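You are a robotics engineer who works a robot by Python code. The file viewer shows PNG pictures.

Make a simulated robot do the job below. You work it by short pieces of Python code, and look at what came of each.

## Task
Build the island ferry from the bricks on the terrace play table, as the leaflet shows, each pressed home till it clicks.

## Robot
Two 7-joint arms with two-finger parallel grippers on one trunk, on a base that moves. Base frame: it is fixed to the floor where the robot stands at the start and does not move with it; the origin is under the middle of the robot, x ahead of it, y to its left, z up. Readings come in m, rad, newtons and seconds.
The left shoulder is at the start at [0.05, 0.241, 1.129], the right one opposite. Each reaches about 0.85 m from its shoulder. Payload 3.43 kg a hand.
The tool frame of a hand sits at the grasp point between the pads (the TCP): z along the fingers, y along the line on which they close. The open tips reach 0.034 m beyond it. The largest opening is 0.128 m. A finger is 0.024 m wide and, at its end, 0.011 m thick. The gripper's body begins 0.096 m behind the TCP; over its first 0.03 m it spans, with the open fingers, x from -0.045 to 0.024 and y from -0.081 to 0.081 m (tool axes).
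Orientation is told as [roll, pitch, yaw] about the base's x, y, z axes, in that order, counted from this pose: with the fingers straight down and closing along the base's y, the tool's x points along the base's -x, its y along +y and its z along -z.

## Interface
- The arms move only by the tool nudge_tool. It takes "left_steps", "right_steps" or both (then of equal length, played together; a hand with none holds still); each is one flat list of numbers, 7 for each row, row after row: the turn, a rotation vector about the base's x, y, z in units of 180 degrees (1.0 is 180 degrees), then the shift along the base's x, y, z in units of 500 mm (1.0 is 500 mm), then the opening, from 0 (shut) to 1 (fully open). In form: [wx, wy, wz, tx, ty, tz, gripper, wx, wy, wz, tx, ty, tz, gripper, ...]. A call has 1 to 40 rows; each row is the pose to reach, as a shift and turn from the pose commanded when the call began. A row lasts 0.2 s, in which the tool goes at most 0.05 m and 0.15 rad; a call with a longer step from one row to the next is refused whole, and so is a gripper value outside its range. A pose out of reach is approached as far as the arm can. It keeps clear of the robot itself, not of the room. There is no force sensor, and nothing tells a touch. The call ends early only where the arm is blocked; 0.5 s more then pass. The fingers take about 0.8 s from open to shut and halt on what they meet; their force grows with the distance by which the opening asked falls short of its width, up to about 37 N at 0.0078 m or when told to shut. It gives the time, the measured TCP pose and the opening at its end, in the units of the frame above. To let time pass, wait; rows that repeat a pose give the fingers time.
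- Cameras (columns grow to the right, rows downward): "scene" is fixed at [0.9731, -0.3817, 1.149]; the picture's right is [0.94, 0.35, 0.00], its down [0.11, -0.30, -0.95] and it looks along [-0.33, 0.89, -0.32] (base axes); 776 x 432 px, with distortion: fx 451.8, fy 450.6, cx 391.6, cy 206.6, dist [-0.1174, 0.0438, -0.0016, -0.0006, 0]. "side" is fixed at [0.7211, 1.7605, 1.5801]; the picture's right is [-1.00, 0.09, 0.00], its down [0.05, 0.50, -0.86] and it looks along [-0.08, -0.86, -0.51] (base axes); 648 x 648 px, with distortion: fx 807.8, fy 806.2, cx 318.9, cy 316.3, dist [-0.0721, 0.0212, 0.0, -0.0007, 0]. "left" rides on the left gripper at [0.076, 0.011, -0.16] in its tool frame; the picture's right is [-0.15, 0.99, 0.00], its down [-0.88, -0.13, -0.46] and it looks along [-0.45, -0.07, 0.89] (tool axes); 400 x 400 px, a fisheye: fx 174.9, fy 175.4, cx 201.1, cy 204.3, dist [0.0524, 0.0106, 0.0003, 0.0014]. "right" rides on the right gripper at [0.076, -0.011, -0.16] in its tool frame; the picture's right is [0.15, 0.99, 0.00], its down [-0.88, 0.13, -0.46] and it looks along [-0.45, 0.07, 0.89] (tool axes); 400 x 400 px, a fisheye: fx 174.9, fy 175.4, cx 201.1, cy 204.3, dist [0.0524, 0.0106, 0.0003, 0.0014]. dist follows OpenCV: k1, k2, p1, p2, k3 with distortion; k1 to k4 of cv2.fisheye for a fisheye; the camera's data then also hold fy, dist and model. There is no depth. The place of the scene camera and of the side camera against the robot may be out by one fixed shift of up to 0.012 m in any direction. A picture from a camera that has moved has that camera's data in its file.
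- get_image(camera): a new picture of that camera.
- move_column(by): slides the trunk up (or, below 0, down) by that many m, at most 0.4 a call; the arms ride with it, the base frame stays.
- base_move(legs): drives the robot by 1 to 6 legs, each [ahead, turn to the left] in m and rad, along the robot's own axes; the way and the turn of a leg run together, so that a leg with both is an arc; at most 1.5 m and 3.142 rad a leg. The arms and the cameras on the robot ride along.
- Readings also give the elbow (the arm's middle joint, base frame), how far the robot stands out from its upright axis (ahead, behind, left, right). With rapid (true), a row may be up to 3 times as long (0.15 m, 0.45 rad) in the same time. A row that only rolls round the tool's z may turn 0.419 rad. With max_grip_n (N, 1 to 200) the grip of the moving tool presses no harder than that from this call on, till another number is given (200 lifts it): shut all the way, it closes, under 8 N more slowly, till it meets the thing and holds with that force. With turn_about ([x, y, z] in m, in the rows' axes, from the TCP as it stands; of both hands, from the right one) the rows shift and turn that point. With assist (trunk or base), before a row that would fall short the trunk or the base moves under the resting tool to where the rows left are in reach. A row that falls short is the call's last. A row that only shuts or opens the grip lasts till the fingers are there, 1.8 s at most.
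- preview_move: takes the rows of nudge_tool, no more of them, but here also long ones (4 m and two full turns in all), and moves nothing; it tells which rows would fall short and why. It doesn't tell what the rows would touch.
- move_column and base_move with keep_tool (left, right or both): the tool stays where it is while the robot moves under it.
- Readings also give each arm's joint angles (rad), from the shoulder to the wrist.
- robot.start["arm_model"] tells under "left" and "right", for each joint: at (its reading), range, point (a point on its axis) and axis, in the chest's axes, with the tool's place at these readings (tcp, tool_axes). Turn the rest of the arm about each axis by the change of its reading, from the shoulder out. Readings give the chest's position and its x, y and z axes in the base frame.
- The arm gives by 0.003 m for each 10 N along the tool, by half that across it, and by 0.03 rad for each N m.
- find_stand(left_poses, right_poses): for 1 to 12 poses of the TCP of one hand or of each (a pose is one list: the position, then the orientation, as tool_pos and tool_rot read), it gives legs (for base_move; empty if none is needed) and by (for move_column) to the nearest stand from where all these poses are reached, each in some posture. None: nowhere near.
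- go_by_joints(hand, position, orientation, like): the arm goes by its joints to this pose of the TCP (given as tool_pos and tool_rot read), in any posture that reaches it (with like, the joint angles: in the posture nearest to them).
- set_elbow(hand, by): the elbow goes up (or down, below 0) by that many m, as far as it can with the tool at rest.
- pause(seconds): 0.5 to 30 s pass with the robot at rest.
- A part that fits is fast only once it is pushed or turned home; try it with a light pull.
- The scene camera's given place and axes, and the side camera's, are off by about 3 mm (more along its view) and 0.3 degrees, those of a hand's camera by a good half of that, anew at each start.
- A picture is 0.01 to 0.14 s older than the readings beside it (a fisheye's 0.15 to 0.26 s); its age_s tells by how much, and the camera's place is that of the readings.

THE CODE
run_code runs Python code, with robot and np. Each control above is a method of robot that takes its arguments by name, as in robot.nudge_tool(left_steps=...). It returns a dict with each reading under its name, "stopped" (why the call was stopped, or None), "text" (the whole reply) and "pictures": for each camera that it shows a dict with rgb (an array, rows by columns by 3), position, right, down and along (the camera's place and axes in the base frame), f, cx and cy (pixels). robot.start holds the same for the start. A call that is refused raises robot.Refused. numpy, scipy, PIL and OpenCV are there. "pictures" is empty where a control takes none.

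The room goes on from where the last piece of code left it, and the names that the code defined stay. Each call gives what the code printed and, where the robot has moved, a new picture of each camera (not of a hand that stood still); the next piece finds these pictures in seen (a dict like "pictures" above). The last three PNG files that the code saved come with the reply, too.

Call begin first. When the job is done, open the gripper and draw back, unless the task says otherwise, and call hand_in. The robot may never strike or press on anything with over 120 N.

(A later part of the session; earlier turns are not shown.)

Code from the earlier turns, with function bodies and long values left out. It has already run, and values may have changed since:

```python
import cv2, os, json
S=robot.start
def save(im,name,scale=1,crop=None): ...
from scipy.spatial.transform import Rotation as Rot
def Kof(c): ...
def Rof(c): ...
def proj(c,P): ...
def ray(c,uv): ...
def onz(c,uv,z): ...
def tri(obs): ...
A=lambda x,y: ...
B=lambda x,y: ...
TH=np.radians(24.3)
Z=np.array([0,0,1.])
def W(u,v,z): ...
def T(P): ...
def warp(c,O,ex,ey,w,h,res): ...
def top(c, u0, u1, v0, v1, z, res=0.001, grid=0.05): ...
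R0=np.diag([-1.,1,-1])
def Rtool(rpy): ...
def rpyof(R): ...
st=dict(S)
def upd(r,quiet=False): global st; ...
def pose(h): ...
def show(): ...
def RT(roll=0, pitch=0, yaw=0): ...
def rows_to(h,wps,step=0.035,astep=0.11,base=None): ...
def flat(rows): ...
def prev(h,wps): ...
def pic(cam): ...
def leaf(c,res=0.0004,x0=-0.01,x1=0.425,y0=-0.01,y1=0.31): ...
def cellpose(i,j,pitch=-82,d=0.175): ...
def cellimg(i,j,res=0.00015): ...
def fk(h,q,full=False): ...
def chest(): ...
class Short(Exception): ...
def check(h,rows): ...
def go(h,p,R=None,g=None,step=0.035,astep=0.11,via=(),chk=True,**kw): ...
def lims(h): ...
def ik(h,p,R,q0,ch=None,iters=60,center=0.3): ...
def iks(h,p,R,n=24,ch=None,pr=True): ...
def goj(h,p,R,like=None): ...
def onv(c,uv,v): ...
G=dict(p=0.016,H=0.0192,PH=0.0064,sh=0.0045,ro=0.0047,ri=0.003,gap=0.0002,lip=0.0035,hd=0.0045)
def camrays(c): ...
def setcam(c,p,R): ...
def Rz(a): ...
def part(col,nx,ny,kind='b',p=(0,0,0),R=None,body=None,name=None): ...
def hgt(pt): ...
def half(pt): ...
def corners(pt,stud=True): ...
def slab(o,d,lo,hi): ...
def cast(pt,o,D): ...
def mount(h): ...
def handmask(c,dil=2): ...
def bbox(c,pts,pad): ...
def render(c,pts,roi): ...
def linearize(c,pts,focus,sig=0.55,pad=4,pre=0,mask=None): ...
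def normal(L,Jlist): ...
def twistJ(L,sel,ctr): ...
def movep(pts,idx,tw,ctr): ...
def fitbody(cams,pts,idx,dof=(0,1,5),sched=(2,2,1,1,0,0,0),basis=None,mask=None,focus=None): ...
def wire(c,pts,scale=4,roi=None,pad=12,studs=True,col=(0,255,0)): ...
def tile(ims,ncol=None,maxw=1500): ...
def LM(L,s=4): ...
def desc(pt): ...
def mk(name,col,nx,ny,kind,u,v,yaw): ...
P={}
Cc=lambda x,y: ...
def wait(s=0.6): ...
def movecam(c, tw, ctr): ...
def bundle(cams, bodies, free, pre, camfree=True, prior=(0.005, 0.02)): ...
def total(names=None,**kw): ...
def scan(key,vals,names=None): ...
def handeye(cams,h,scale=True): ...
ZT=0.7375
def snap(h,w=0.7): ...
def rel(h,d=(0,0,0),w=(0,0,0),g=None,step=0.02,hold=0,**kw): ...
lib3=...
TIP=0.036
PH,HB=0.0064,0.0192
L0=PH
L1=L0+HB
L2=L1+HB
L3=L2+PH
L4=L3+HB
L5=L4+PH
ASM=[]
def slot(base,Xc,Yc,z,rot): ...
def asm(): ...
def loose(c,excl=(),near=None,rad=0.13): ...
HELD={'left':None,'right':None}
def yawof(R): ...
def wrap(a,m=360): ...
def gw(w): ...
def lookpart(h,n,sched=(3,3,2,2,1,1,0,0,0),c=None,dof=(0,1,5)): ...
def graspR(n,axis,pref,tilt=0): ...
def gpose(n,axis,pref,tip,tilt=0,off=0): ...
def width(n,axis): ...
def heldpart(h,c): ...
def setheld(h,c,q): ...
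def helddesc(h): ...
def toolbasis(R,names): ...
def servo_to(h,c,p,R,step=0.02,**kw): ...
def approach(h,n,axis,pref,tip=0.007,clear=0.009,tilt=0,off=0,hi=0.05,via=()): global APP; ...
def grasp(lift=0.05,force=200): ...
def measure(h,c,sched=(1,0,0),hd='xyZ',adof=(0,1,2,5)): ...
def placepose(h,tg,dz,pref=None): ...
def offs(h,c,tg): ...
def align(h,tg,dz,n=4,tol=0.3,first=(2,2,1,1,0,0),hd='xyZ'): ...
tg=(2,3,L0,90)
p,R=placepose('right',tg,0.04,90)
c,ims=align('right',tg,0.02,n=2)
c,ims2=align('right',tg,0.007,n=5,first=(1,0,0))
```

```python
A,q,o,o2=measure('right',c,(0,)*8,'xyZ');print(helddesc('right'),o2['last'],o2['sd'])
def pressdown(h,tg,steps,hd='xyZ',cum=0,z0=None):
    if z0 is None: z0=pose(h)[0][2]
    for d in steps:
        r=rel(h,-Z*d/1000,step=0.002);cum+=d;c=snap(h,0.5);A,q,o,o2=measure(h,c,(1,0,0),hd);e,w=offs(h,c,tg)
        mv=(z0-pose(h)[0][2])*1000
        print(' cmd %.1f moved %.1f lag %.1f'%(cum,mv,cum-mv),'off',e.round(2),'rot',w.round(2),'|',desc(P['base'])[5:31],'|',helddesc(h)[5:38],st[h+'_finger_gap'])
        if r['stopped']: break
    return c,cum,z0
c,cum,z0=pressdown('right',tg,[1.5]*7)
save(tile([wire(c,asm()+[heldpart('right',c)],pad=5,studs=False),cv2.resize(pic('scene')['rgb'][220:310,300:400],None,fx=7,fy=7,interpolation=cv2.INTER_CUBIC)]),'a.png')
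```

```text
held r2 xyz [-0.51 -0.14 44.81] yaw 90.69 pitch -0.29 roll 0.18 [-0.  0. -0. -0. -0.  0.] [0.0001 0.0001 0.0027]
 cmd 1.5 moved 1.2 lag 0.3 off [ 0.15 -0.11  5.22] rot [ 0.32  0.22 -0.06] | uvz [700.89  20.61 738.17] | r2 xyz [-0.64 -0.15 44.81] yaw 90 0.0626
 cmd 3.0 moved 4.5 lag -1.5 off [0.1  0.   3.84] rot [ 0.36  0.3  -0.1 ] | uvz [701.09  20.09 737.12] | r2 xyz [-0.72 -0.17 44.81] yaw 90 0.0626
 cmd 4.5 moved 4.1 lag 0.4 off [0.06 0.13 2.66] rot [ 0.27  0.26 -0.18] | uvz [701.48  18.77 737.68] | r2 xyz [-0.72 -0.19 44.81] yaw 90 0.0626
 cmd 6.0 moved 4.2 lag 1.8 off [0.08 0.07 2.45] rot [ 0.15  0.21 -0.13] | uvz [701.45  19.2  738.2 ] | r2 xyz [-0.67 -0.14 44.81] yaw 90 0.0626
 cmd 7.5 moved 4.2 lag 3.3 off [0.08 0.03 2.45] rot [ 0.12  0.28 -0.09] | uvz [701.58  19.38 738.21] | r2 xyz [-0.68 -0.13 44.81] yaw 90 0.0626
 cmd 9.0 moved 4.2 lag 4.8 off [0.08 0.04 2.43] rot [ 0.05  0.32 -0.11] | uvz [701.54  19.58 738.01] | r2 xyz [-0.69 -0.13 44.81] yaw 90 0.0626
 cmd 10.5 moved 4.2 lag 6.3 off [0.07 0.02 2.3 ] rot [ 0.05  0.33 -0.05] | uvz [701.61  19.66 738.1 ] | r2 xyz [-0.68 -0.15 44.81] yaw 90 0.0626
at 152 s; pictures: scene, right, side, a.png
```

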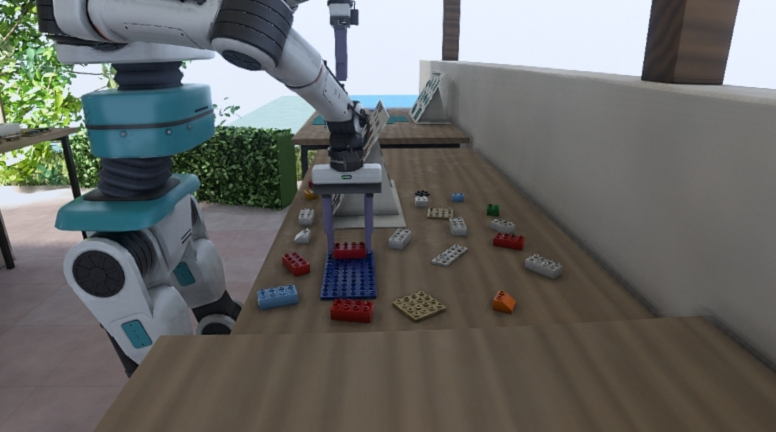

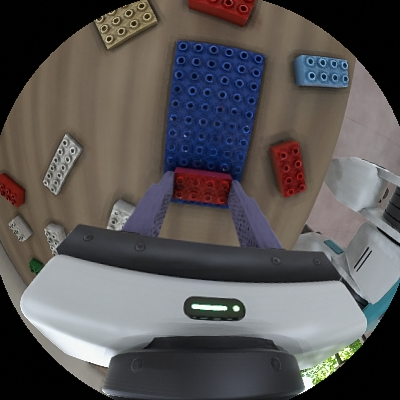

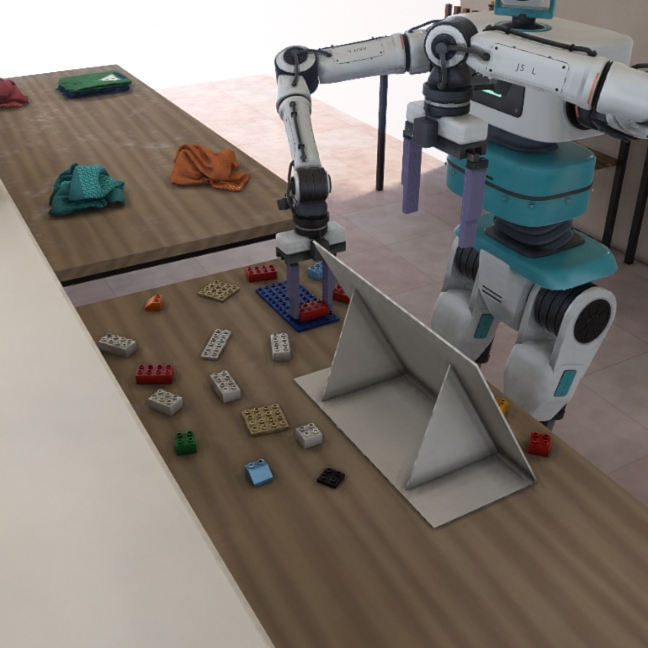

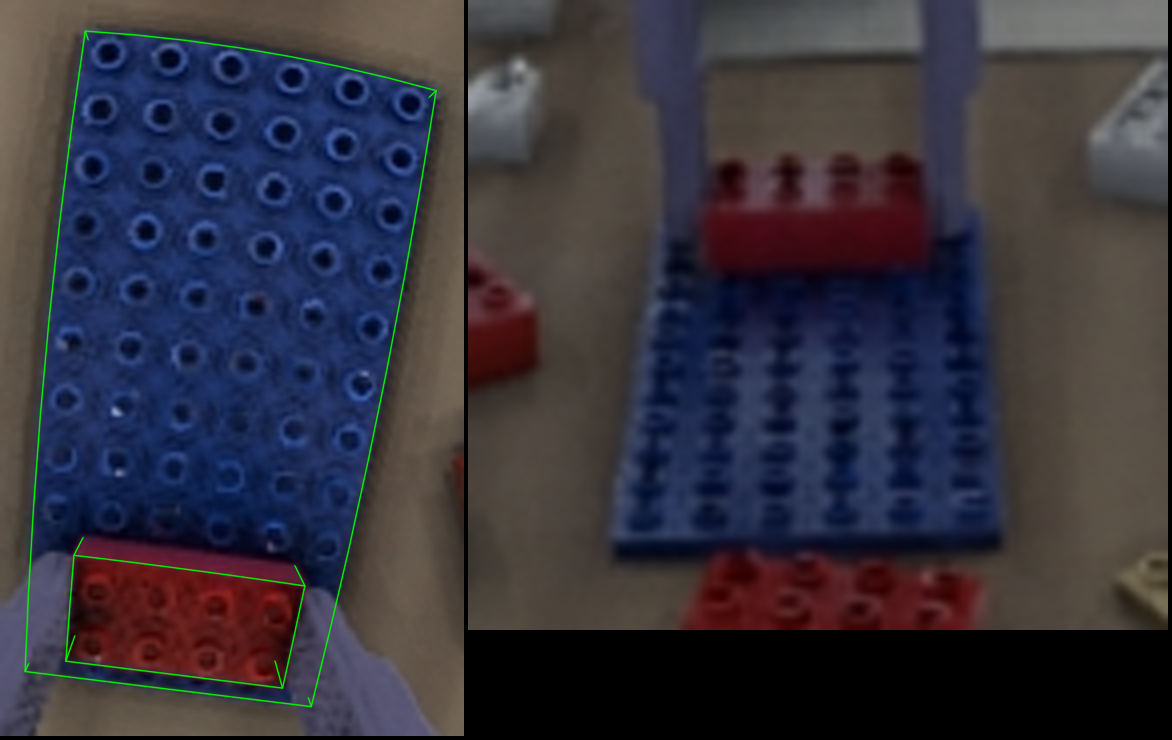

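```python
c,cum,z0=pressdown('right',tg,[1.5]*6,'xyzZ',cum,z0)
def zoom(cam,P3,r=45,s=7):
    c=pic(cam);u,v=proj(c,P3)[0].astype(int);return cv2.resize(np.ascontiguousarray(c['rgb'][max(v-r,0):v+r,max(u-r,0):u+r]),None,fx=s,fy=s,interpolation=cv2.INTER_CUBIC)
save(tile([zoom('scene',W(0.706,0.07,0.77)),zoom('side',W(0.706,0.07,0.77))]),'a.png')
```

```text
cmd 12.0 moved 4.2 lag 7.8 off [1.17 0.25 5.34] rot [ 0.02  0.33 -0.02] | uvz [701.6   19.69 738.03] | r2 xyz [ 0.45 -0.38 41.84] yaw 90 0.0626
 cmd 13.5 moved 4.2 lag 9.3 off [1.21 0.33 5.53] rot [ 0.08  0.39 -0.06] | uvz [701.73  19.85 738.08] | r2 xyz [ 0.53 -0.4  41.64] yaw 90 0.0626
 cmd 15.0 moved 4.3 lag 10.7 off [1.12 0.35 5.56] rot [0.08 0.39 0.05] | uvz [701.74  19.9  737.98] | r2 xyz [ 0.52 -0.37 41.65] yaw 90 0.0626
 cmd 16.5 moved 4.5 lag 12.0 off [1.06 0.23 5.64] rot [0.09 0.49 0.05] | uvz [701.21  20.04 737.77] | r2 xyz [ 0.53 -0.33 41.65] yaw 90 0.0626
 cmd 18.0 moved 4.5 lag 13.5 off [0.98 0.27 5.48] rot [ 0.11  0.59 -0.  ] | uvz [700.94  19.76 737.98] | r2 xyz [ 0.51 -0.3  41.72] yaw 90 0.0626
 cmd 19.5 moved 9.4 lag 10.1 off [0.16 0.37 1.49] rot [ 0.42  0.18 -0.29] | uvz [702.43  20.33 737.75] | r2 xyz [ 0.55 -0.37 41.34] yaw 90 0.0626
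at 157 s; pictures: scene, right, side, a.png
```

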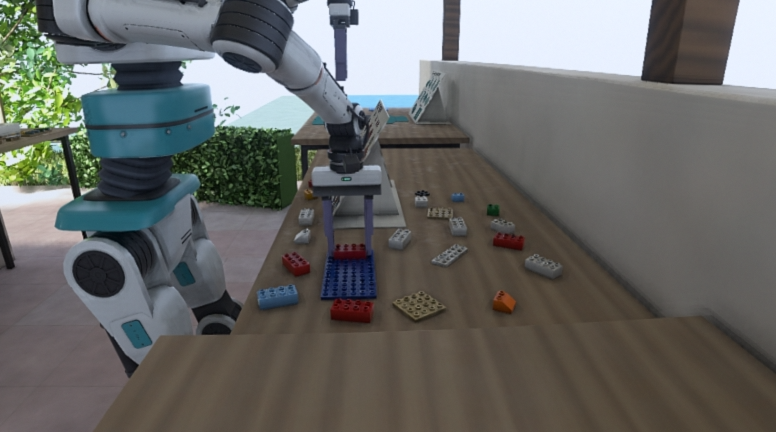

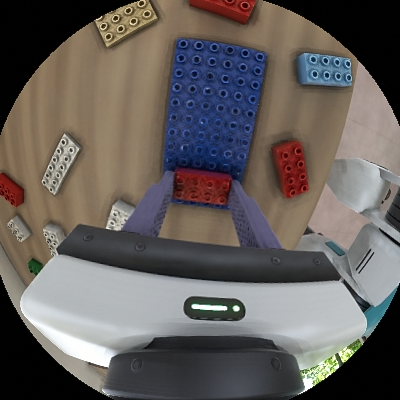

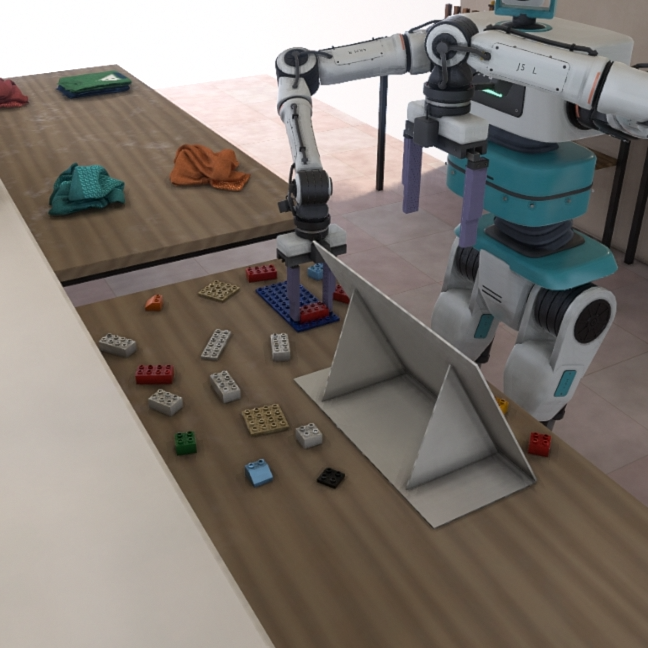

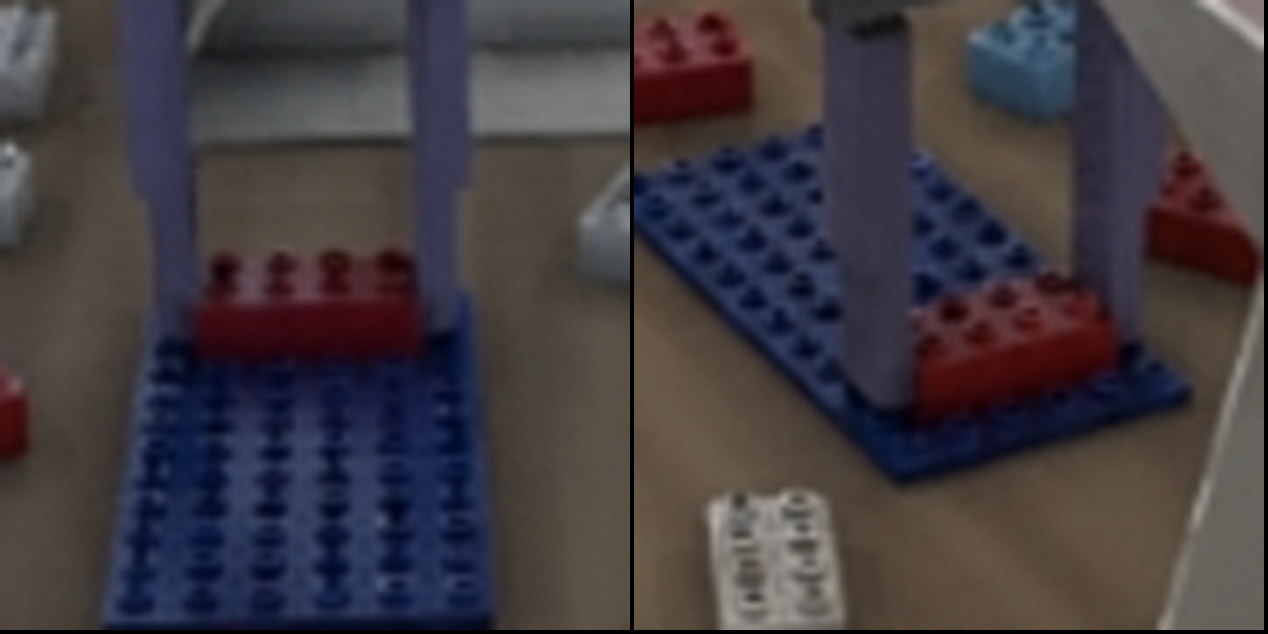

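```python
HELD['right']['p'][2]=0.0428
c,cum,z0=pressdown('right',tg,[2,-6,-5,-2,-2],'xyZ',cum,z0)
save(tile([zoom('scene',W(0.706,0.03,0.76),60,5),zoom('side',W(0.706,0.03,0.76),60,5)]),'a.png')
```

```text
cmd 21.5 moved 9.5 lag 12.0 off [-0.4   0.13 -0.15] rot [ 0.48 -0.07 -0.19] | uvz [701.63  19.66 736.91] | r2 xyz [-0.03 -0.23 42.8 ] yaw 90 0.0625
 cmd 15.5 moved 9.5 lag 6.0 off [-0.4   0.11 -0.32] rot [ 0.48 -0.05 -0.21] | uvz [701.62  19.64 737.09] | r2 xyz [-0.04 -0.24 42.8 ] yaw 90 0.0625
 cmd 10.5 moved 9.5 lag 1.0 off [-0.43  0.16 -0.24] rot [ 0.4   0.04 -0.24] | uvz [701.34  19.42 737.33] | r2 xyz [-0.07 -0.27 42.8 ] yaw 90 0.0625
 cmd 8.5 moved 9.1 lag -0.6 off [-0.45  0.23 -0.07] rot [ 0.34  0.1  -0.23] | uvz [701.2   17.88 737.65] | r2 xyz [-0.08 -0.3  42.8 ] yaw 90 0.0625
 cmd 6.5 moved 6.2 lag 0.3 off [-0.46  0.2   0.35] rot [ 0.33  0.29 -0.18] | uvz [701.33  18.84 739.61] | r2 xyz [-0.1  -0.27 42.8 ] yaw 90 0.0625
at 163 s; pictures: scene, side, a.png
```

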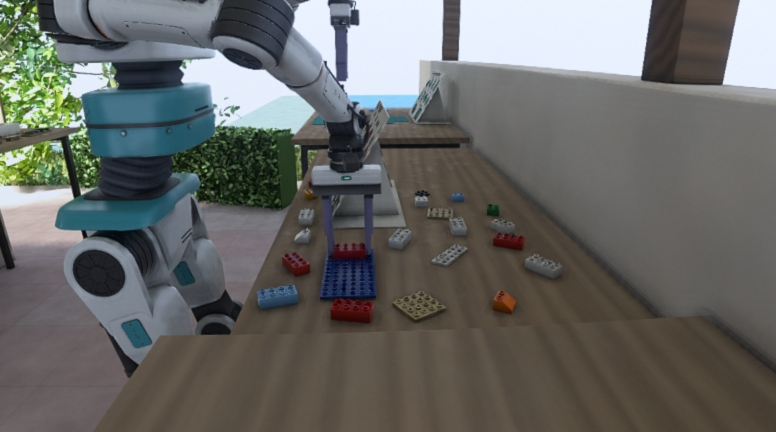

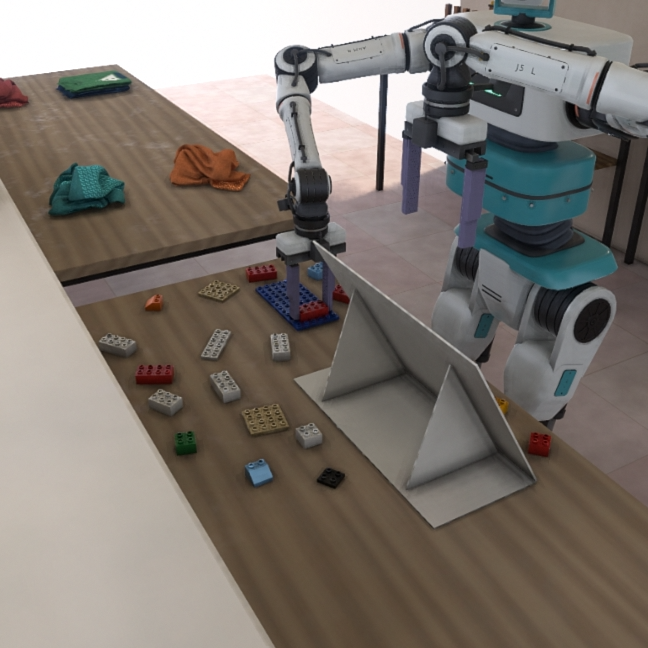

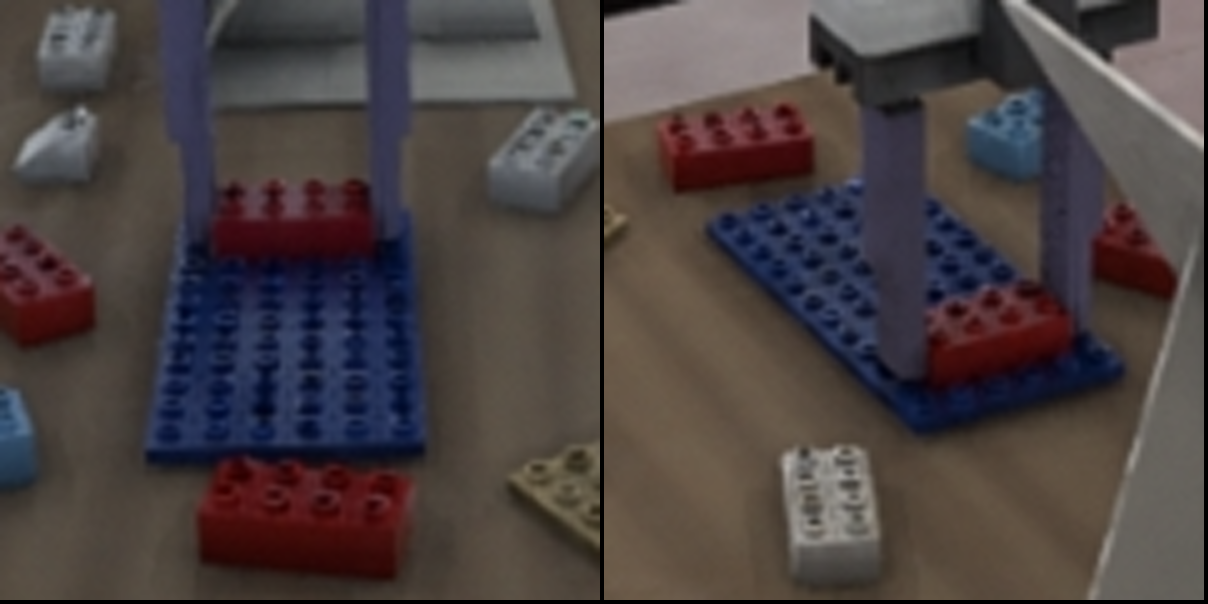

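```python
def release(h,tg,up=0.05,extra=0.008):
    n=HELD[h]['name'];rel(h,g=gw(st[h+'_finger_gap']+0.0015+extra));wait(0.5);rel(h,Z*up,step=0.012);HELD[h]=None
    if tg is not None: ASM.append((n,)+tuple(tg))
    c=snap(h);A,q,o,o2=measure(h,c,(1,1,0,0));print('released',n,desc(P['base']),round(o['cost'],2));return c,A,o
rel('right',-Z*0.003);c,A,o=release('right',tg)
ims=[wire(c,A,pad=5)]
def up(h,z=0.88):
    p,R=pose(h)
    if p[2]<z-0.005: go(h,[p[0],p[1],z],R)
up('right',0.85)
ims+=approach('right','r1','x',20);save(tile(ims),'a.png')
```

```text
released r2 base uvz [700.67  19.05 736.57] rpy [  0.     0.   -90.28] 0.32
hi r1 uvz [596.85  47.93 737.5 ] rpy [  0.     0.   119.84] 0.26
lo r1 uvz [596.3   47.67 737.5 ] rpy [  0.     0.   119.97] 0.26
at 172 s; pictures: scene, right, side, a.png
```

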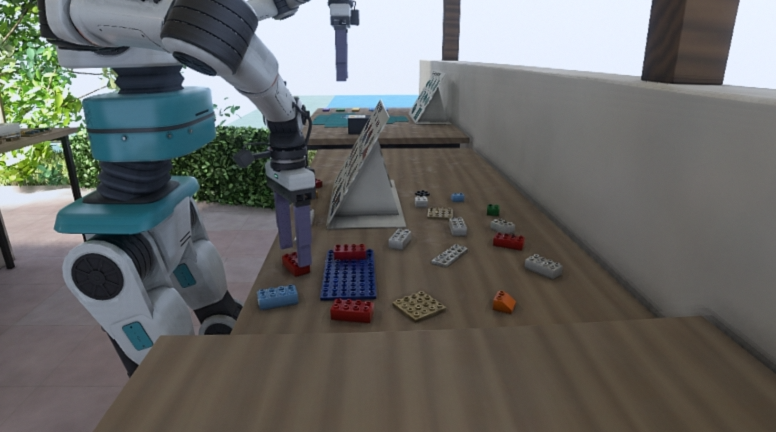

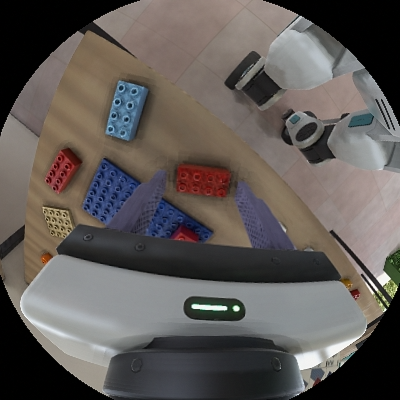

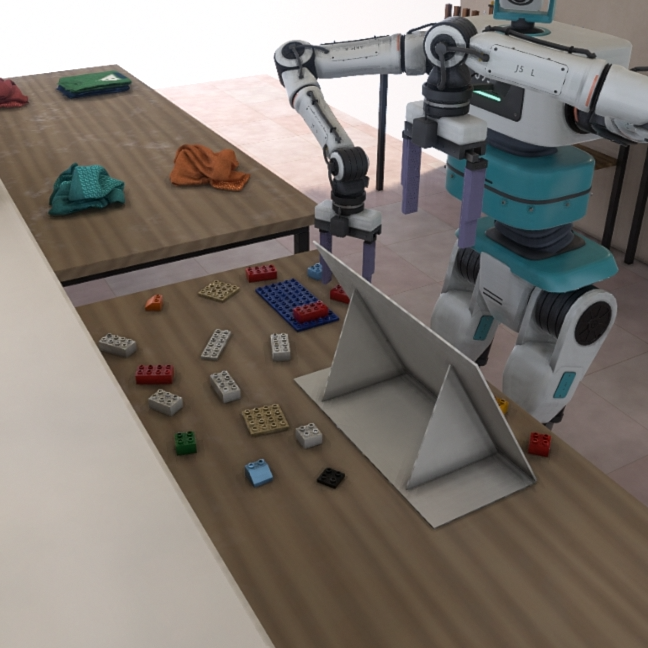

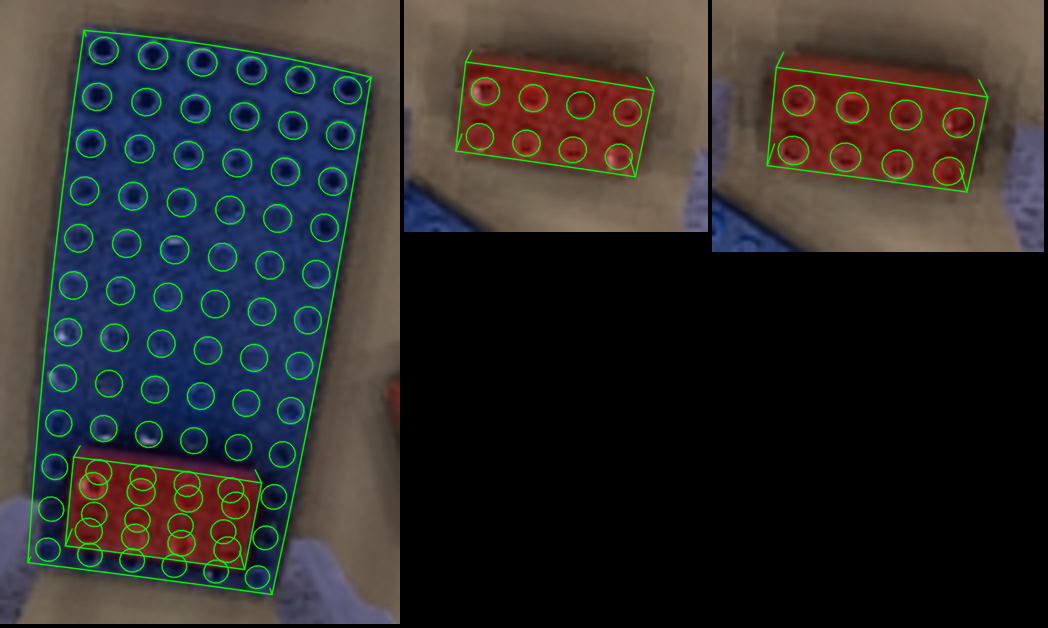

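```python
lib4=r'''
def grasp(lift=0.05,force=200):
    h,n,axis,pref,tip,tilt,off,c=APP
    p,R=gpose(n,axis,pref,tip,tilt,off);servo_to(h,c,p,R,step=0.01)
    for k in range(3):
        c,o=lookpart(h,n,(0,0,0));p,R=gpose(n,axis,pref,tip,tilt,off);e=p-c['tp'];w=np.degrees(Rot.from_matrix(R@c['tR'].T).as_rotvec());print(' at grasp err',(T(e)*1000).round(1),w.round(2))
        if (np.abs(e).max()<0.0009 and np.abs(w).max()<0.8) or k==2: break
        servo_to(h,c,p,R)
    ims=[wire(c,[P[n]])];c0=c
    rel(h,g=0.0,max_grip_n=force);c=snap(h,0.8);print(' gap',c['gap'])
    q=dict(P[n]);q['p']=q['p']-c0['tR'][:,1]*((q['p']-c0['tp'])@c0['tR'][:,1]);setheld(h,c0,q);print(' pred',helddesc(h))
    rel(h,Z*lift,step=0.015);c=snap(h);q=heldpart(h,c);pts=[q]+loose(c,[],q['p'],0.1)+asm()
    o=fitbody([c],pts,[0],basis=toolbasis(c['tR'],'xyZ'),sched=(1,1,0,0,0));setheld(h,c,q);print(' fit ',helddesc(h),round(o['cost'],2),'gap',c['gap'])
    return ims+[wire(c,[q])]
def align(h,tg,dz,n=4,tol=0.35,first=(2,2,1,1,0,0),hd='xyZ',side=(0,0)):
    for k in range(n):
        c=snap(h);A,q,o,o2=measure(h,c,first if k==0 else (1,0,0),hd);e,w=offs(h,c,tg)
        print(' off XYZ',e.round(2),'rot',w.round(2),'|',desc(P['base'])[5:],'|',helddesc(h)[5:],round(o['cost'],2))
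        if (np.abs(e[:2]-side).max()<tol and abs(e[2]-dz*1000)<1.0 and np.abs(w).max()<0.5) or k==n-1: break
        p,R=placepose(h,tg,dz);servo_to(h,c,p+P['base']['R']@np.r_[side,0]/1000,R,step=0.01)
    return c,[wire(c,A+[q],pad=5,studs=False)]
def press(h,tg,maxlag=20,stp=1.5,hd='xy',cum=0,z0=None,verbose=True):
    """lower until the click (a jump after contact) or until the lag limit"""
    if z0 is None: z0=pose(h)[0][2]
    log=[];click=False
    while True:
        r=rel(h,-Z*stp/1000,step=0.002);cum+=stp;c=snap(h,0.5);A,q,o,o2=measure(h,c,(1,0,0),hd);e,w=offs(h,c,tg)
        mv=(z0-pose(h)[0][2])*1000;log.append((cum,mv,e[2]))
        if verbose: print(' cmd %.1f moved %.1f lag %.1f'%(cum,mv,cum-mv),'off',e.round(2),'rot',w.round(2),'|',desc(P['base'])[5:31],'|',helddesc(h)[5:38],st[h+'_finger_gap'])
        if len(log)>1 and log[-2][2]-e[2]>max(2.5,stp+0.8) and cum-mv>0.5: click=True;break
        if r['stopped'] or cum-mv>maxlag or e[2]<-2: break
    print('CLICK' if click else 'no click','peak lag %.1f'%max(a-b for a,b,_ in log))
    return c,cum,z0,click
def unload(h,cum,z0,keep=1.0):
    lag=cum-(z0-pose(h)[0][2])*1000
    if lag>keep: rel(h,Z*(lag-keep)/1000,step=0.004)
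'''
exec(lib4)
ims=grasp();tg=(4,3,L0,90)
p,R=placepose('right',tg,0.04,90);go('right',p,R)
c,i2=align('right',tg,0.03,n=2,side=(2,0))
c,i2=align('right',tg,0.008,n=2,first=(1,0,0),side=(2,0))
c,i3=align('right',tg,0.007,n=4,first=(1,0,0),side=(0.1,0));save(tile(ims+i3),'a.png')
```

```text
at grasp err [ 1.1 -0.9  0.5] [-0.04  0.11  0.65]
 at grasp err [-0.7 -0.4 -0.3] [ 0.18 -0.35 -0.25]
 gap 0.0622
 pred held r1 xyz [ 0.53  0.   43.34] yaw 89.75 pitch -0.35 roll -0.18
 fit  held r1 xyz [ 0.47 -0.25 43.34] yaw 90.04 pitch -0.35 roll -0.18 0.29 gap 0.0622
 off XYZ [-0.62 -2.43 38.49] rot [ 0.04  0.01 -0.1 ] | uvz [701.14  18.21 738.11] rpy [  0.     0.   -90.36] | r1 xyz [ 0.38 -0.29 43.34] yaw 89.99 pitch -0.35 roll -0.18 0.3
 off XYZ [ 2.08  0.97 30.45] rot [ 0.04  0.04 -0.27] | uvz [701.19  18.66 737.77] rpy [  0.     0.   -90.29] | r1 xyz [ 0.44 -0.28 43.34] yaw 89.82 pitch -0.35 roll -0.18 0.28
 off XYZ [ 2.16  1.08 30.38] rot [ 0.04  0.04 -0.23] | uvz [701.13  18.65 737.84] rpy [  0.     0.   -90.28] | r1 xyz [ 0.46 -0.3  43.34] yaw 89.88 pitch -0.35 roll -0.18 0.26
 off XYZ [ 2.48 -0.46  7.11] rot [0.11 0.03 0.12] | uvz [701.45  18.71 737.69] rpy [  0.    0.  -90.3] | r1 xyz [ 0.44 -0.35 43.34] yaw 89.75 pitch -0.35 roll -0.18 0.39
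 off XYZ [ 2.51 -0.47  7.09] rot [0.11 0.03 0.11] | uvz [701.47  18.74 737.72] rpy [  0.     0.   -90.31] | r1 xyz [ 0.43 -0.35 43.34] yaw 89.74 pitch -0.35 roll -0.18 0.39
 off XYZ [ 0.93 -0.35  7.09] rot [0.07 0.   0.12] | uvz [701.45  17.98 738.3 ] rpy [  0.     0.   -90.35] | r1 xyz [ 0.41 -0.34 43.34] yaw 89.74 pitch -0.35 roll -0.18 0.38
 off XYZ [-0.16  0.61  6.24] rot [-0.3   0.12 -0.26] | uvz [700.6   19.35 737.76] rpy [  0.     0.   -90.37] | r1 xyz [ 0.39 -0.28 43.34] yaw 89.71 pitch -0.35 roll -0.18 0.43
 off XYZ [ 0.94 -0.18  7.33] rot [0.22 0.1  0.26] | uvz [700.83  18.18 737.11] rpy [  0.     0.   -90.33] | r1 xyz [ 0.41 -0.37 43.34] yaw 89.77 pitch -0.35 roll -0.18 0.31
at 190 s; pictures: scene, right, side, a.png
```

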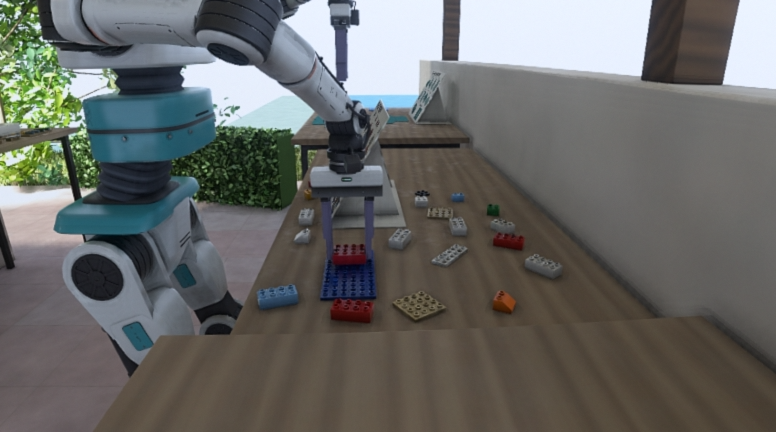

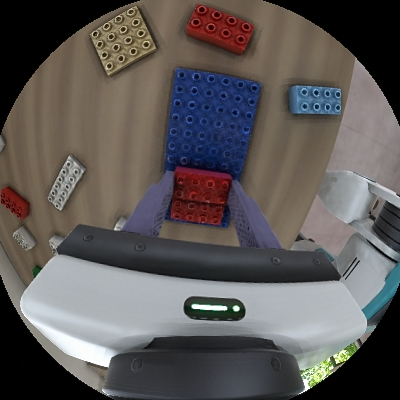

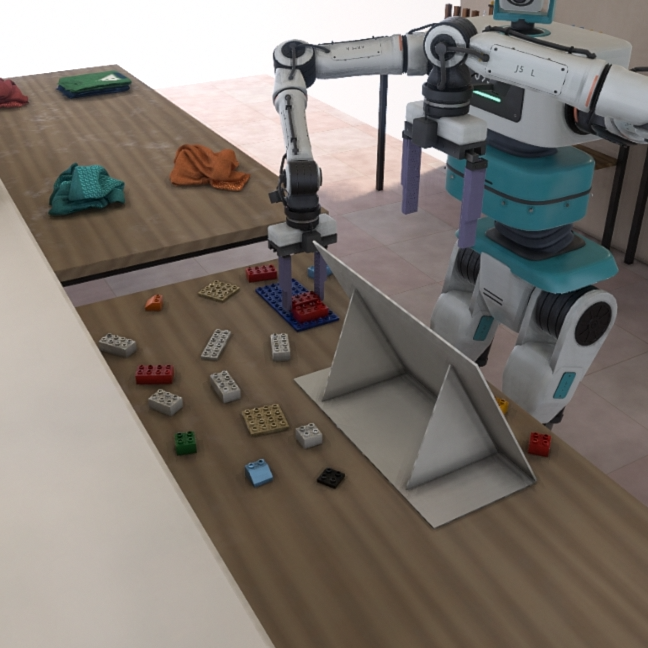

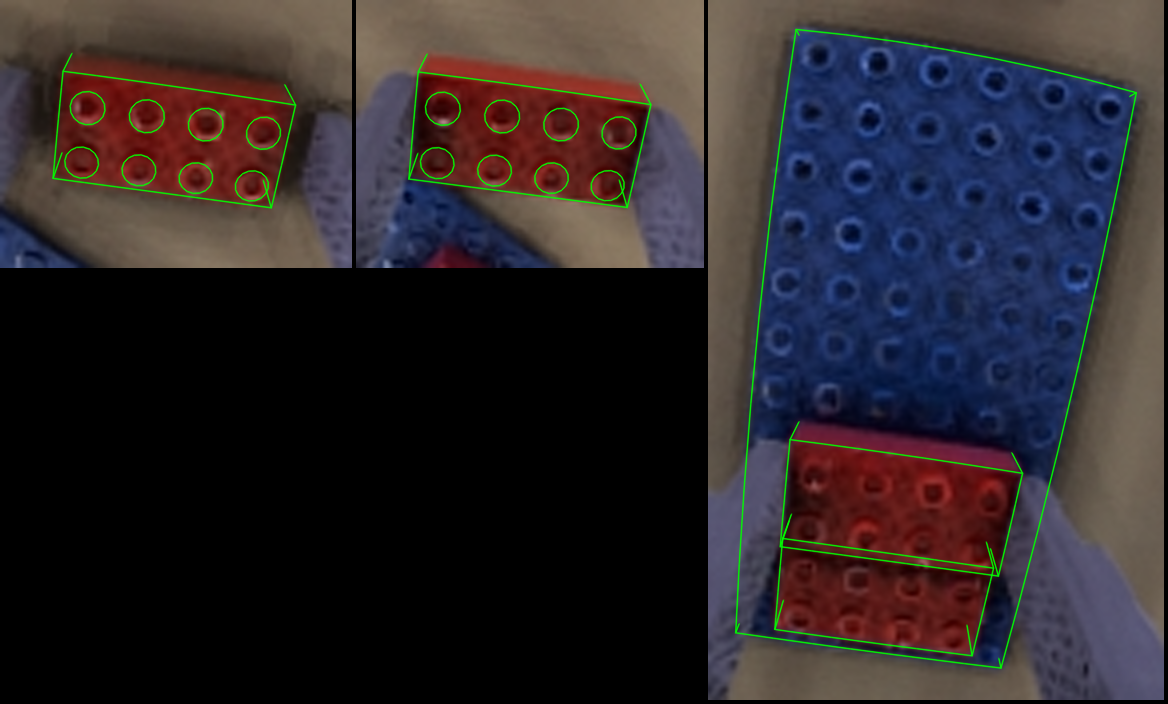

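```python
def align(h,tg,dz,n=4,tol=0.35,first=(2,2,1,1,0,0),hd='xyZ',side=(0,0),rtol=0.55,ztol=1.2):
    for k in range(n):
        c=snap(h);A,q,o,o2=measure(h,c,first if k==0 else (1,0,0),hd);e,w=offs(h,c,tg)
        print(' off XYZ',e.round(2),'rot',w.round(2),'|',desc(P['base'])[5:],'|',helddesc(h)[5:],round(o['cost'],2))
        if (np.abs(e[:2]-side).max()<tol and abs(e[2]-dz*1000)<ztol and np.abs(w).max()<rtol) or k==n-1: break
        if np.abs(w).max()>=rtol:
            p,R=placepose(h,tg,dz);servo_to(h,c,p+P['base']['R']@np.r_[side,0]/1000,R,step=0.01)
        else:
            d=np.r_[side,dz*1000]-e
            if abs(d[2])<0.6:d[2]=0
            rel(h,P['base']['R']@d/1000*(0.8 if np.abs(d).max()<1.5 else 1),step=0.01)
    return c,[wire(c,A+[q],pad=5,studs=False)]
c,i3=align('right',tg,0.007,n=5,first=(1,0,0),side=(0.0,0))
c,cum,z0,click=press('right',tg,maxlag=17)
```

```text
off XYZ [ 0.79 -0.29  7.38] rot [0.21 0.1  0.32] | uvz [700.85  18.17 737.01] rpy [  0.     0.   -90.36] | r1 xyz [ 0.4  -0.36 43.34] yaw 89.79 pitch -0.35 roll -0.18 0.33
 off XYZ [-0.29 -0.15  8.45] rot [ 0.19 -0.    0.28] | uvz [701.08  17.89 737.63] rpy [  0.     0.   -90.31] | r1 xyz [ 0.4  -0.35 43.34] yaw 89.80 pitch -0.35 roll -0.18 0.32
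 off XYZ [-0.21 -0.28  6.57] rot [0.21 0.03 0.28] | uvz [699.99  18.24 737.93] rpy [  0.     0.   -90.36] | r1 xyz [ 0.39 -0.29 43.34] yaw 89.74 pitch -0.35 roll -0.18 0.41
 cmd 1.5 moved 1.2 lag 0.3 off [-0.24 -0.18  4.67] rot [0.24 0.04 0.24] | uvz [701.47  18.   737.18] | r1 xyz [ 0.42 -0.36 43.34] yaw 89 0.0622
 cmd 3.0 moved 2.3 lag 0.7 off [-0.33 -0.    3.63] rot [0.17 0.03 0.13] | uvz [701.57  18.11 737.28] | r1 xyz [ 0.42 -0.35 43.34] yaw 89 0.0622
 cmd 4.5 moved 2.8 lag 1.7 off [-0.29 -0.02  3.21] rot [0.16 0.01 0.03] | uvz [701.64  18.14 737.22] | r1 xyz [ 0.44 -0.33 43.34] yaw 89 0.0622
 cmd 6.0 moved 2.3 lag 3.7 off [-0.29 -0.05  3.  ] rot [ 0.16 -0.03  0.03] | uvz [701.94  18.63 737.62] | r1 xyz [ 0.43 -0.29 43.34] yaw 89 0.0622
 cmd 7.5 moved 2.4 lag 5.1 off [-0.28 -0.09  2.82] rot [ 0.15 -0.18  0.06] | uvz [701.5   18.39 738.45] | r1 xyz [ 0.48 -0.3  43.34] yaw 89 0.0622
 cmd 9.0 moved 2.5 lag 6.5 off [-0.29  0.02  2.91] rot [ 0.03 -0.21 -0.01] | uvz [701.71  18.5  738.25] | r1 xyz [ 0.43 -0.32 43.34] yaw 89 0.0622
 cmd 10.5 moved 2.5 lag 8.0 off [-0.28 -0.01  2.9 ] rot [ 0.09 -0.23 -0.01] | uvz [701.76  18.57 738.24] | r1 xyz [ 0.44 -0.32 43.34] yaw 89 0.0622
 cmd 12.0 moved 2.7 lag 9.3 off [-0.23 -0.03  2.75] rot [ 0.06 -0.25 -0.02] | uvz [701.89  18.64 738.08] | r1 xyz [ 0.48 -0.29 43.34] yaw 89 0.0622
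 cmd 13.5 moved 2.8 lag 10.7 off [-0.22 -0.04  2.62] rot [ 0.06 -0.27  0.  ] | uvz [701.95  18.7  738.1 ] | r1 xyz [ 0.49 -0.3  43.34] yaw 89 0.0622
 cmd 15.0 moved 6.0 lag 9.0 off [-0.26 -0.09 -0.34] rot [ 0.11 -0.26 -0.02] | uvz [701.92  18.77 737.51] | r1 xyz [ 0.47 -0.23 43.34] yaw 89 0.0622
CLICK peak lag 10.7
at 203 s; pictures: scene, right, side
```

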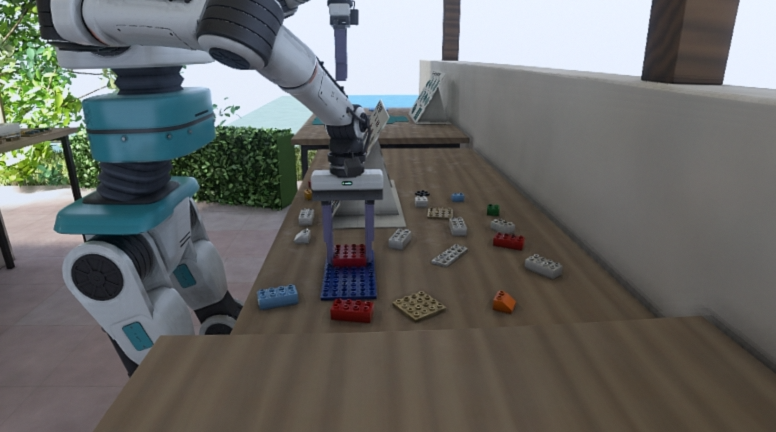

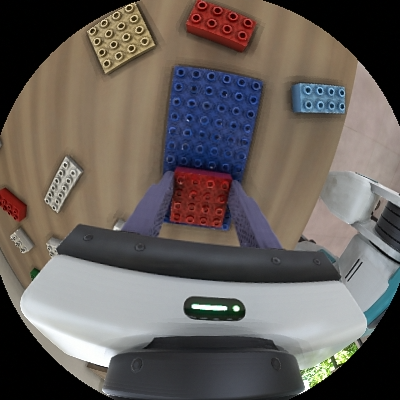

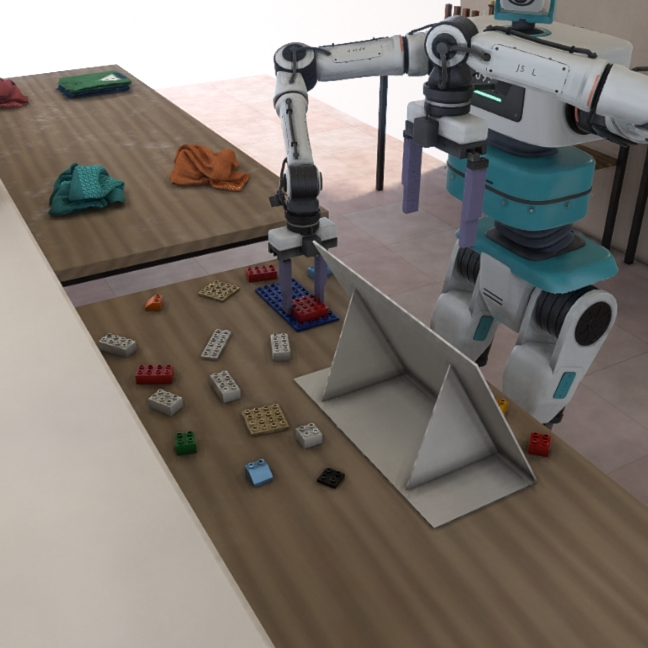

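```python
def finish(h,tg,cum,z0,extra=1.5,**kw):
    rel(h,-Z*extra/1000,step=0.002);wait(0.5);cum+=extra;unload(h,cum,z0);return release(h,tg,**kw)
c,A,o=finish('right',tg,cum,z0)
up('right',0.9);go('right',W(0.70,-0.2,0.98),RT(0,0,60));wait()
FIX={}
known=[asm()]+[[P[n]] for n in ('r3','b24','t1','w1','ws','w2')]
for cam in ('scene','side'):
    c=dict(pic(cam));c['position']=c['position']+W(-0.005,0.001,-0.014)
    kn=known if cam=='scene' else [known[0]]+[[P[n]] for n in ('r3','t1','w1')]
    for pre in (2,2,1,1,0,0,0): r=bundle([c],kn,[()]*len(kn),pre,prior=(0.005,0.004))
    print(cam,r,T(c['position']-S['pictures'][cam]['position'])*1000);FIX[cam]=c
def fpic(cam):
    c=dict(pic(cam));return setcam(c,FIX[cam]['position'],Rof(FIX[cam]))
for a in [('r4','red',4,2,'b',1.040,0.125,-12),('w3','white',4,2,'b',0.948,0.226,88),('w4','white',4,2,'b',1.07,0.008,-60),('w23','white',3,2,'b',1.052,0.222,-50),('w26','white',6,2,'p',0.905,0.083,45),('os','orange',2,2,'s',0.955,-0.112,-30),('t2','tan',4,4,'p',0.928,0.330,-5),('w22','white',2,2,'b',0.888,0.413,0),('bs','blue',2,2,'s',0.995,0.442,90),('k22','black',2,2,'p',0.906,0.507,30),('g22','green',2,2,'b',1.063,0.333,-10),('y22','yellow',2,2,'b',0.578,0.51,15),('r22','red',2,2,'b',0.580,0.615,-20)]:
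    P[a[0]]=mk(*a)
allp=lambda:asm()+loose(None)
save(wire(FIX['scene'],allp(),4,(240,160,590,335),studs=False),'a.png');save(wire(FIX['side'],allp(),3,(80,240,570,510),studs=False),'b.png')
```

```text
released r1 base uvz [700.72  19.   737.04] rpy [  0.     0.   -90.15] 0.28
scene (np.float64(0.22704836915933718), np.float64(3.665498608624326e-05)) [ -5.5973  -5.1653 -11.0638]
side (np.float64(0.2259352247004231), np.float64(0.0006166949038733978)) [ 8.9342 -2.8993 -6.5014]
at 212 s; pictures: scene, right, side, a.png, b.png
```

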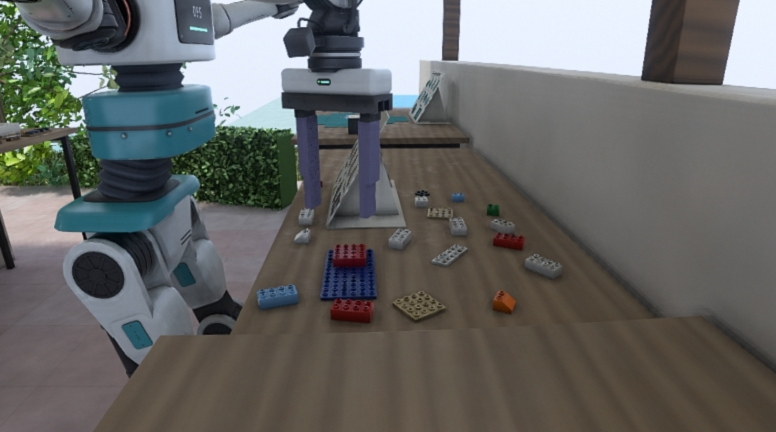

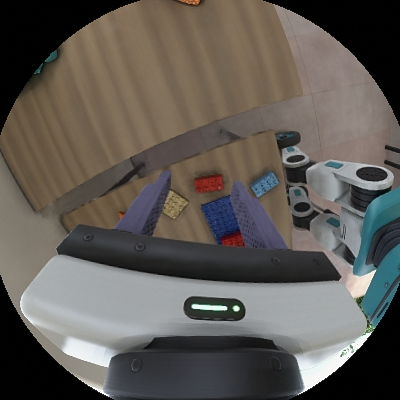

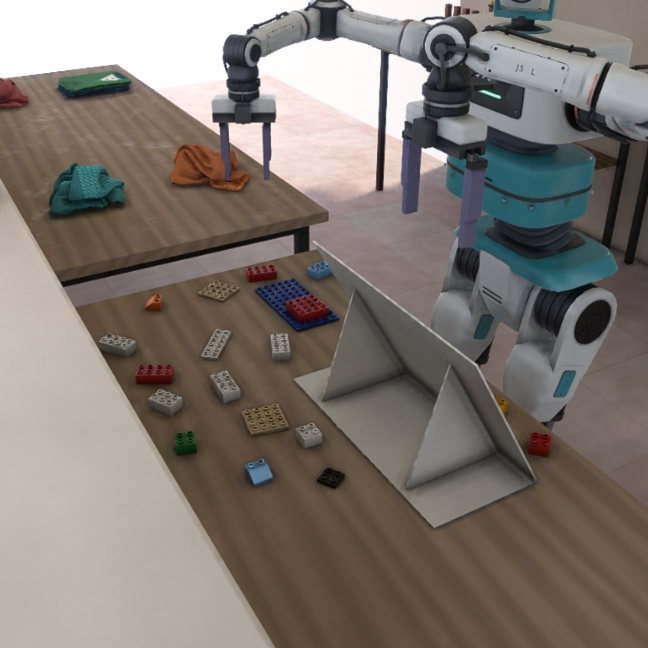

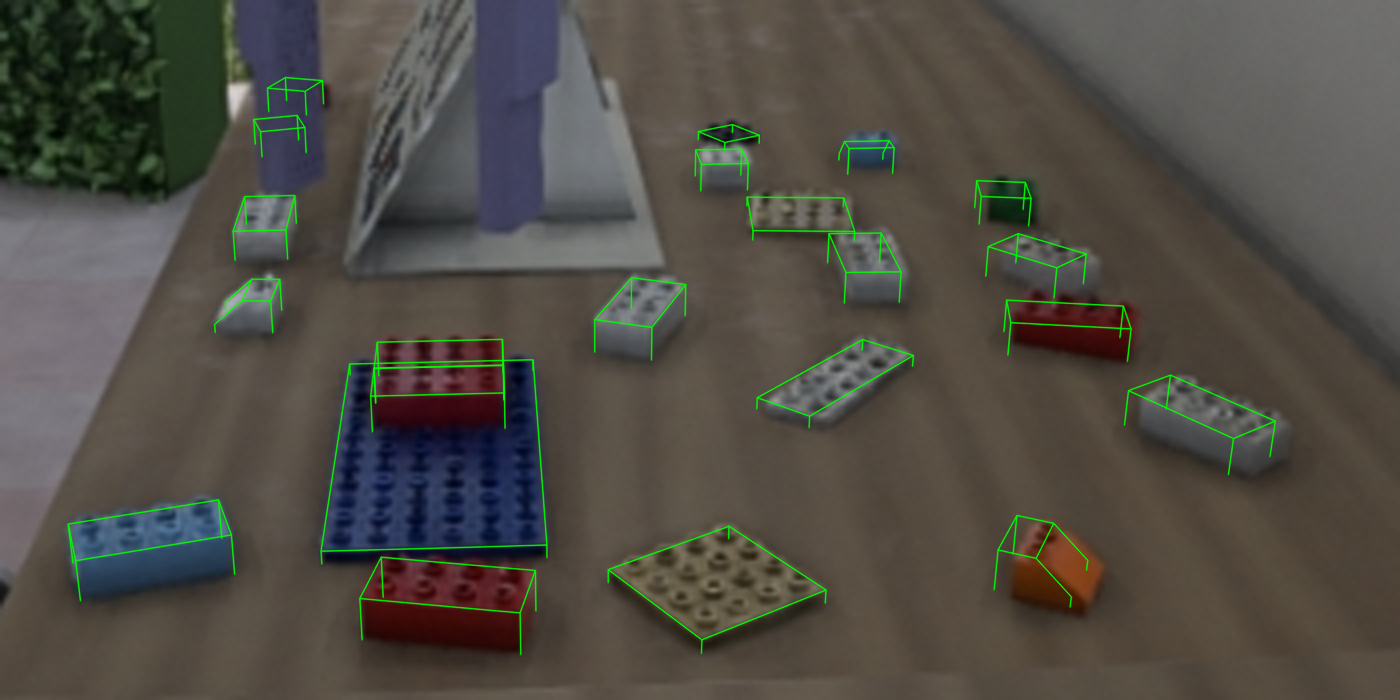

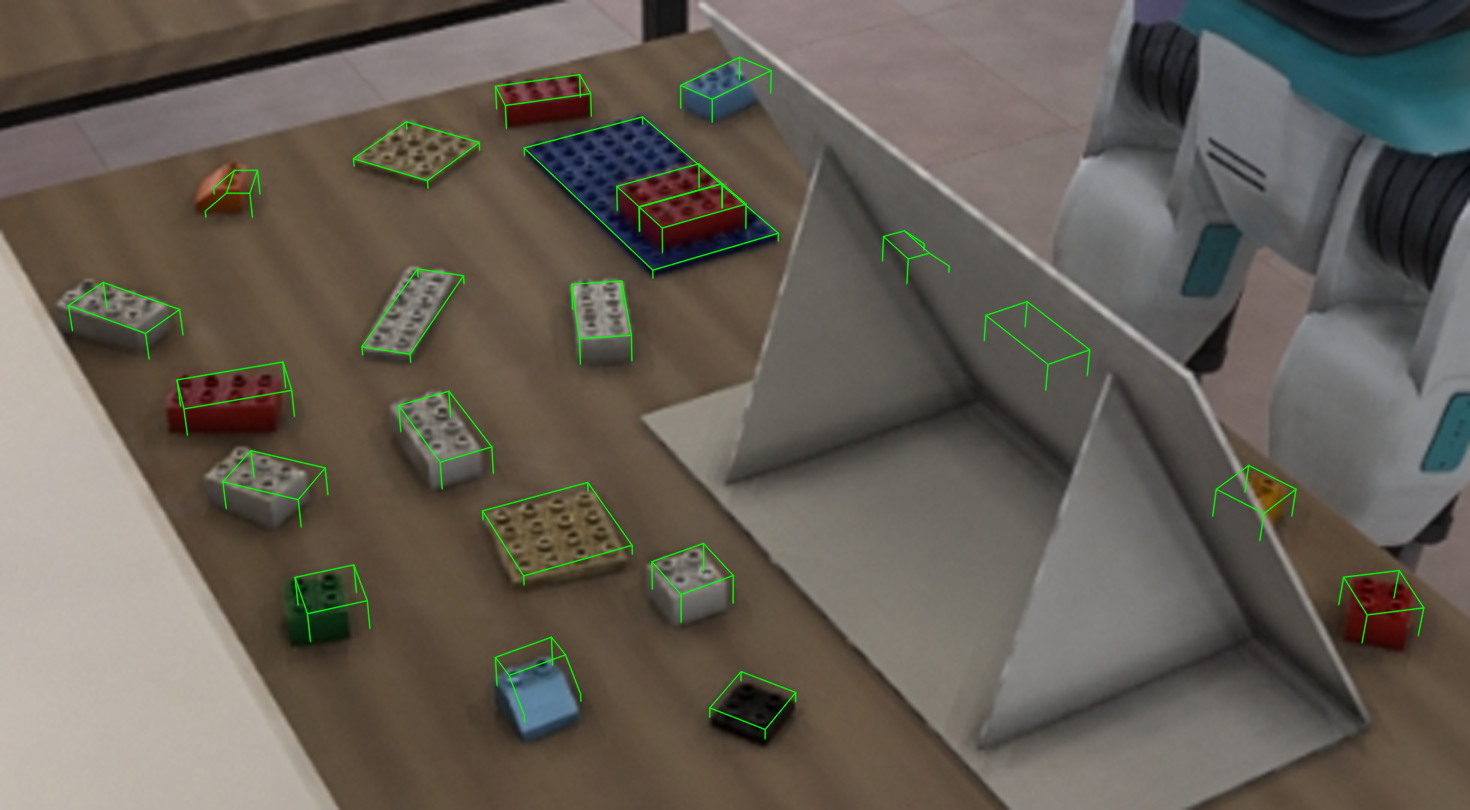

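```python
F0={cam:setcam(S['pictures'][cam],FIX[cam]['position'],Rof(FIX[cam])) for cam in FIX}
for n in ('r4','w3','w4','w23','w26','os','t2','w22','bs','k22','g22','y22','r22'):
    cams=[F0['side'],F0['scene']] if n!='y22' else [F0['scene']]
    o=fitbody(cams,[P[n]]+loose(None,[n],P[n]['p'],0.13),[0],sched=(3,3,3,2,2,2,1,1,1,0,0,0));print(desc(P[n]),round(o['cost'],2))
save(tile([wire(F0['scene'],loose(None),4,(240,160,590,335),studs=False),wire(F0['side'],loose(None),3,(80,240,570,510),studs=False)]),'b.png')
ims=approach('right','r3','x',77);save(tile(ims),'a.png')
```

```text
r4 uvz [1047.6   128.52  737.5 ] rpy [  0.    0.  -28.5] 0.11
w3 uvz [953.26 224.1  737.5 ] rpy [ 0.    0.   86.33] 0.18
w4 uvz [1075.41    1.75  737.5 ] rpy [  0.     0.   -55.72] 0.26
w23 uvz [1061.13  216.45  737.5 ] rpy [  0.     0.   -59.93] 0.21
w26 uvz [907.79  81.42 737.5 ] rpy [ 0.    0.   49.39] 0.23
os uvz [ 959.64 -121.13  737.5 ] rpy [  0.     0.   -30.98] 0.12
t2 uvz [931.84 336.46 737.5 ] rpy [  0.    0.  -11.3] 0.21
w22 uvz [892.5  414.95 737.5 ] rpy [ 0.    0.   -3.52] 0.19
bs uvz [1002.1   453.89  737.5 ] rpy [ 0.    0.   90.14] 0.13
k22 uvz [909.75 514.22 737.5 ] rpy [ 0.    0.   30.79] 0.16
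g22 uvz [1072.24  335.1   737.5 ] rpy [  0.     0.   -19.85] 0.12
y22 uvz [582.41 500.37 737.5 ] rpy [0.   0.   7.59] 0.15
r22 uvz [585.59 619.25 737.5 ] rpy [  0.     0.   -47.58] 0.16
hi r3 uvz [ 708.84 -127.83  737.5 ] rpy [  0.     0.   -13.21] 0.24
lo r3 uvz [ 708.8  -128.78  737.5 ] rpy [  0.    0.  -12.9] 0.29
at 215 s; pictures: scene, right, side, b.png, a.png
```

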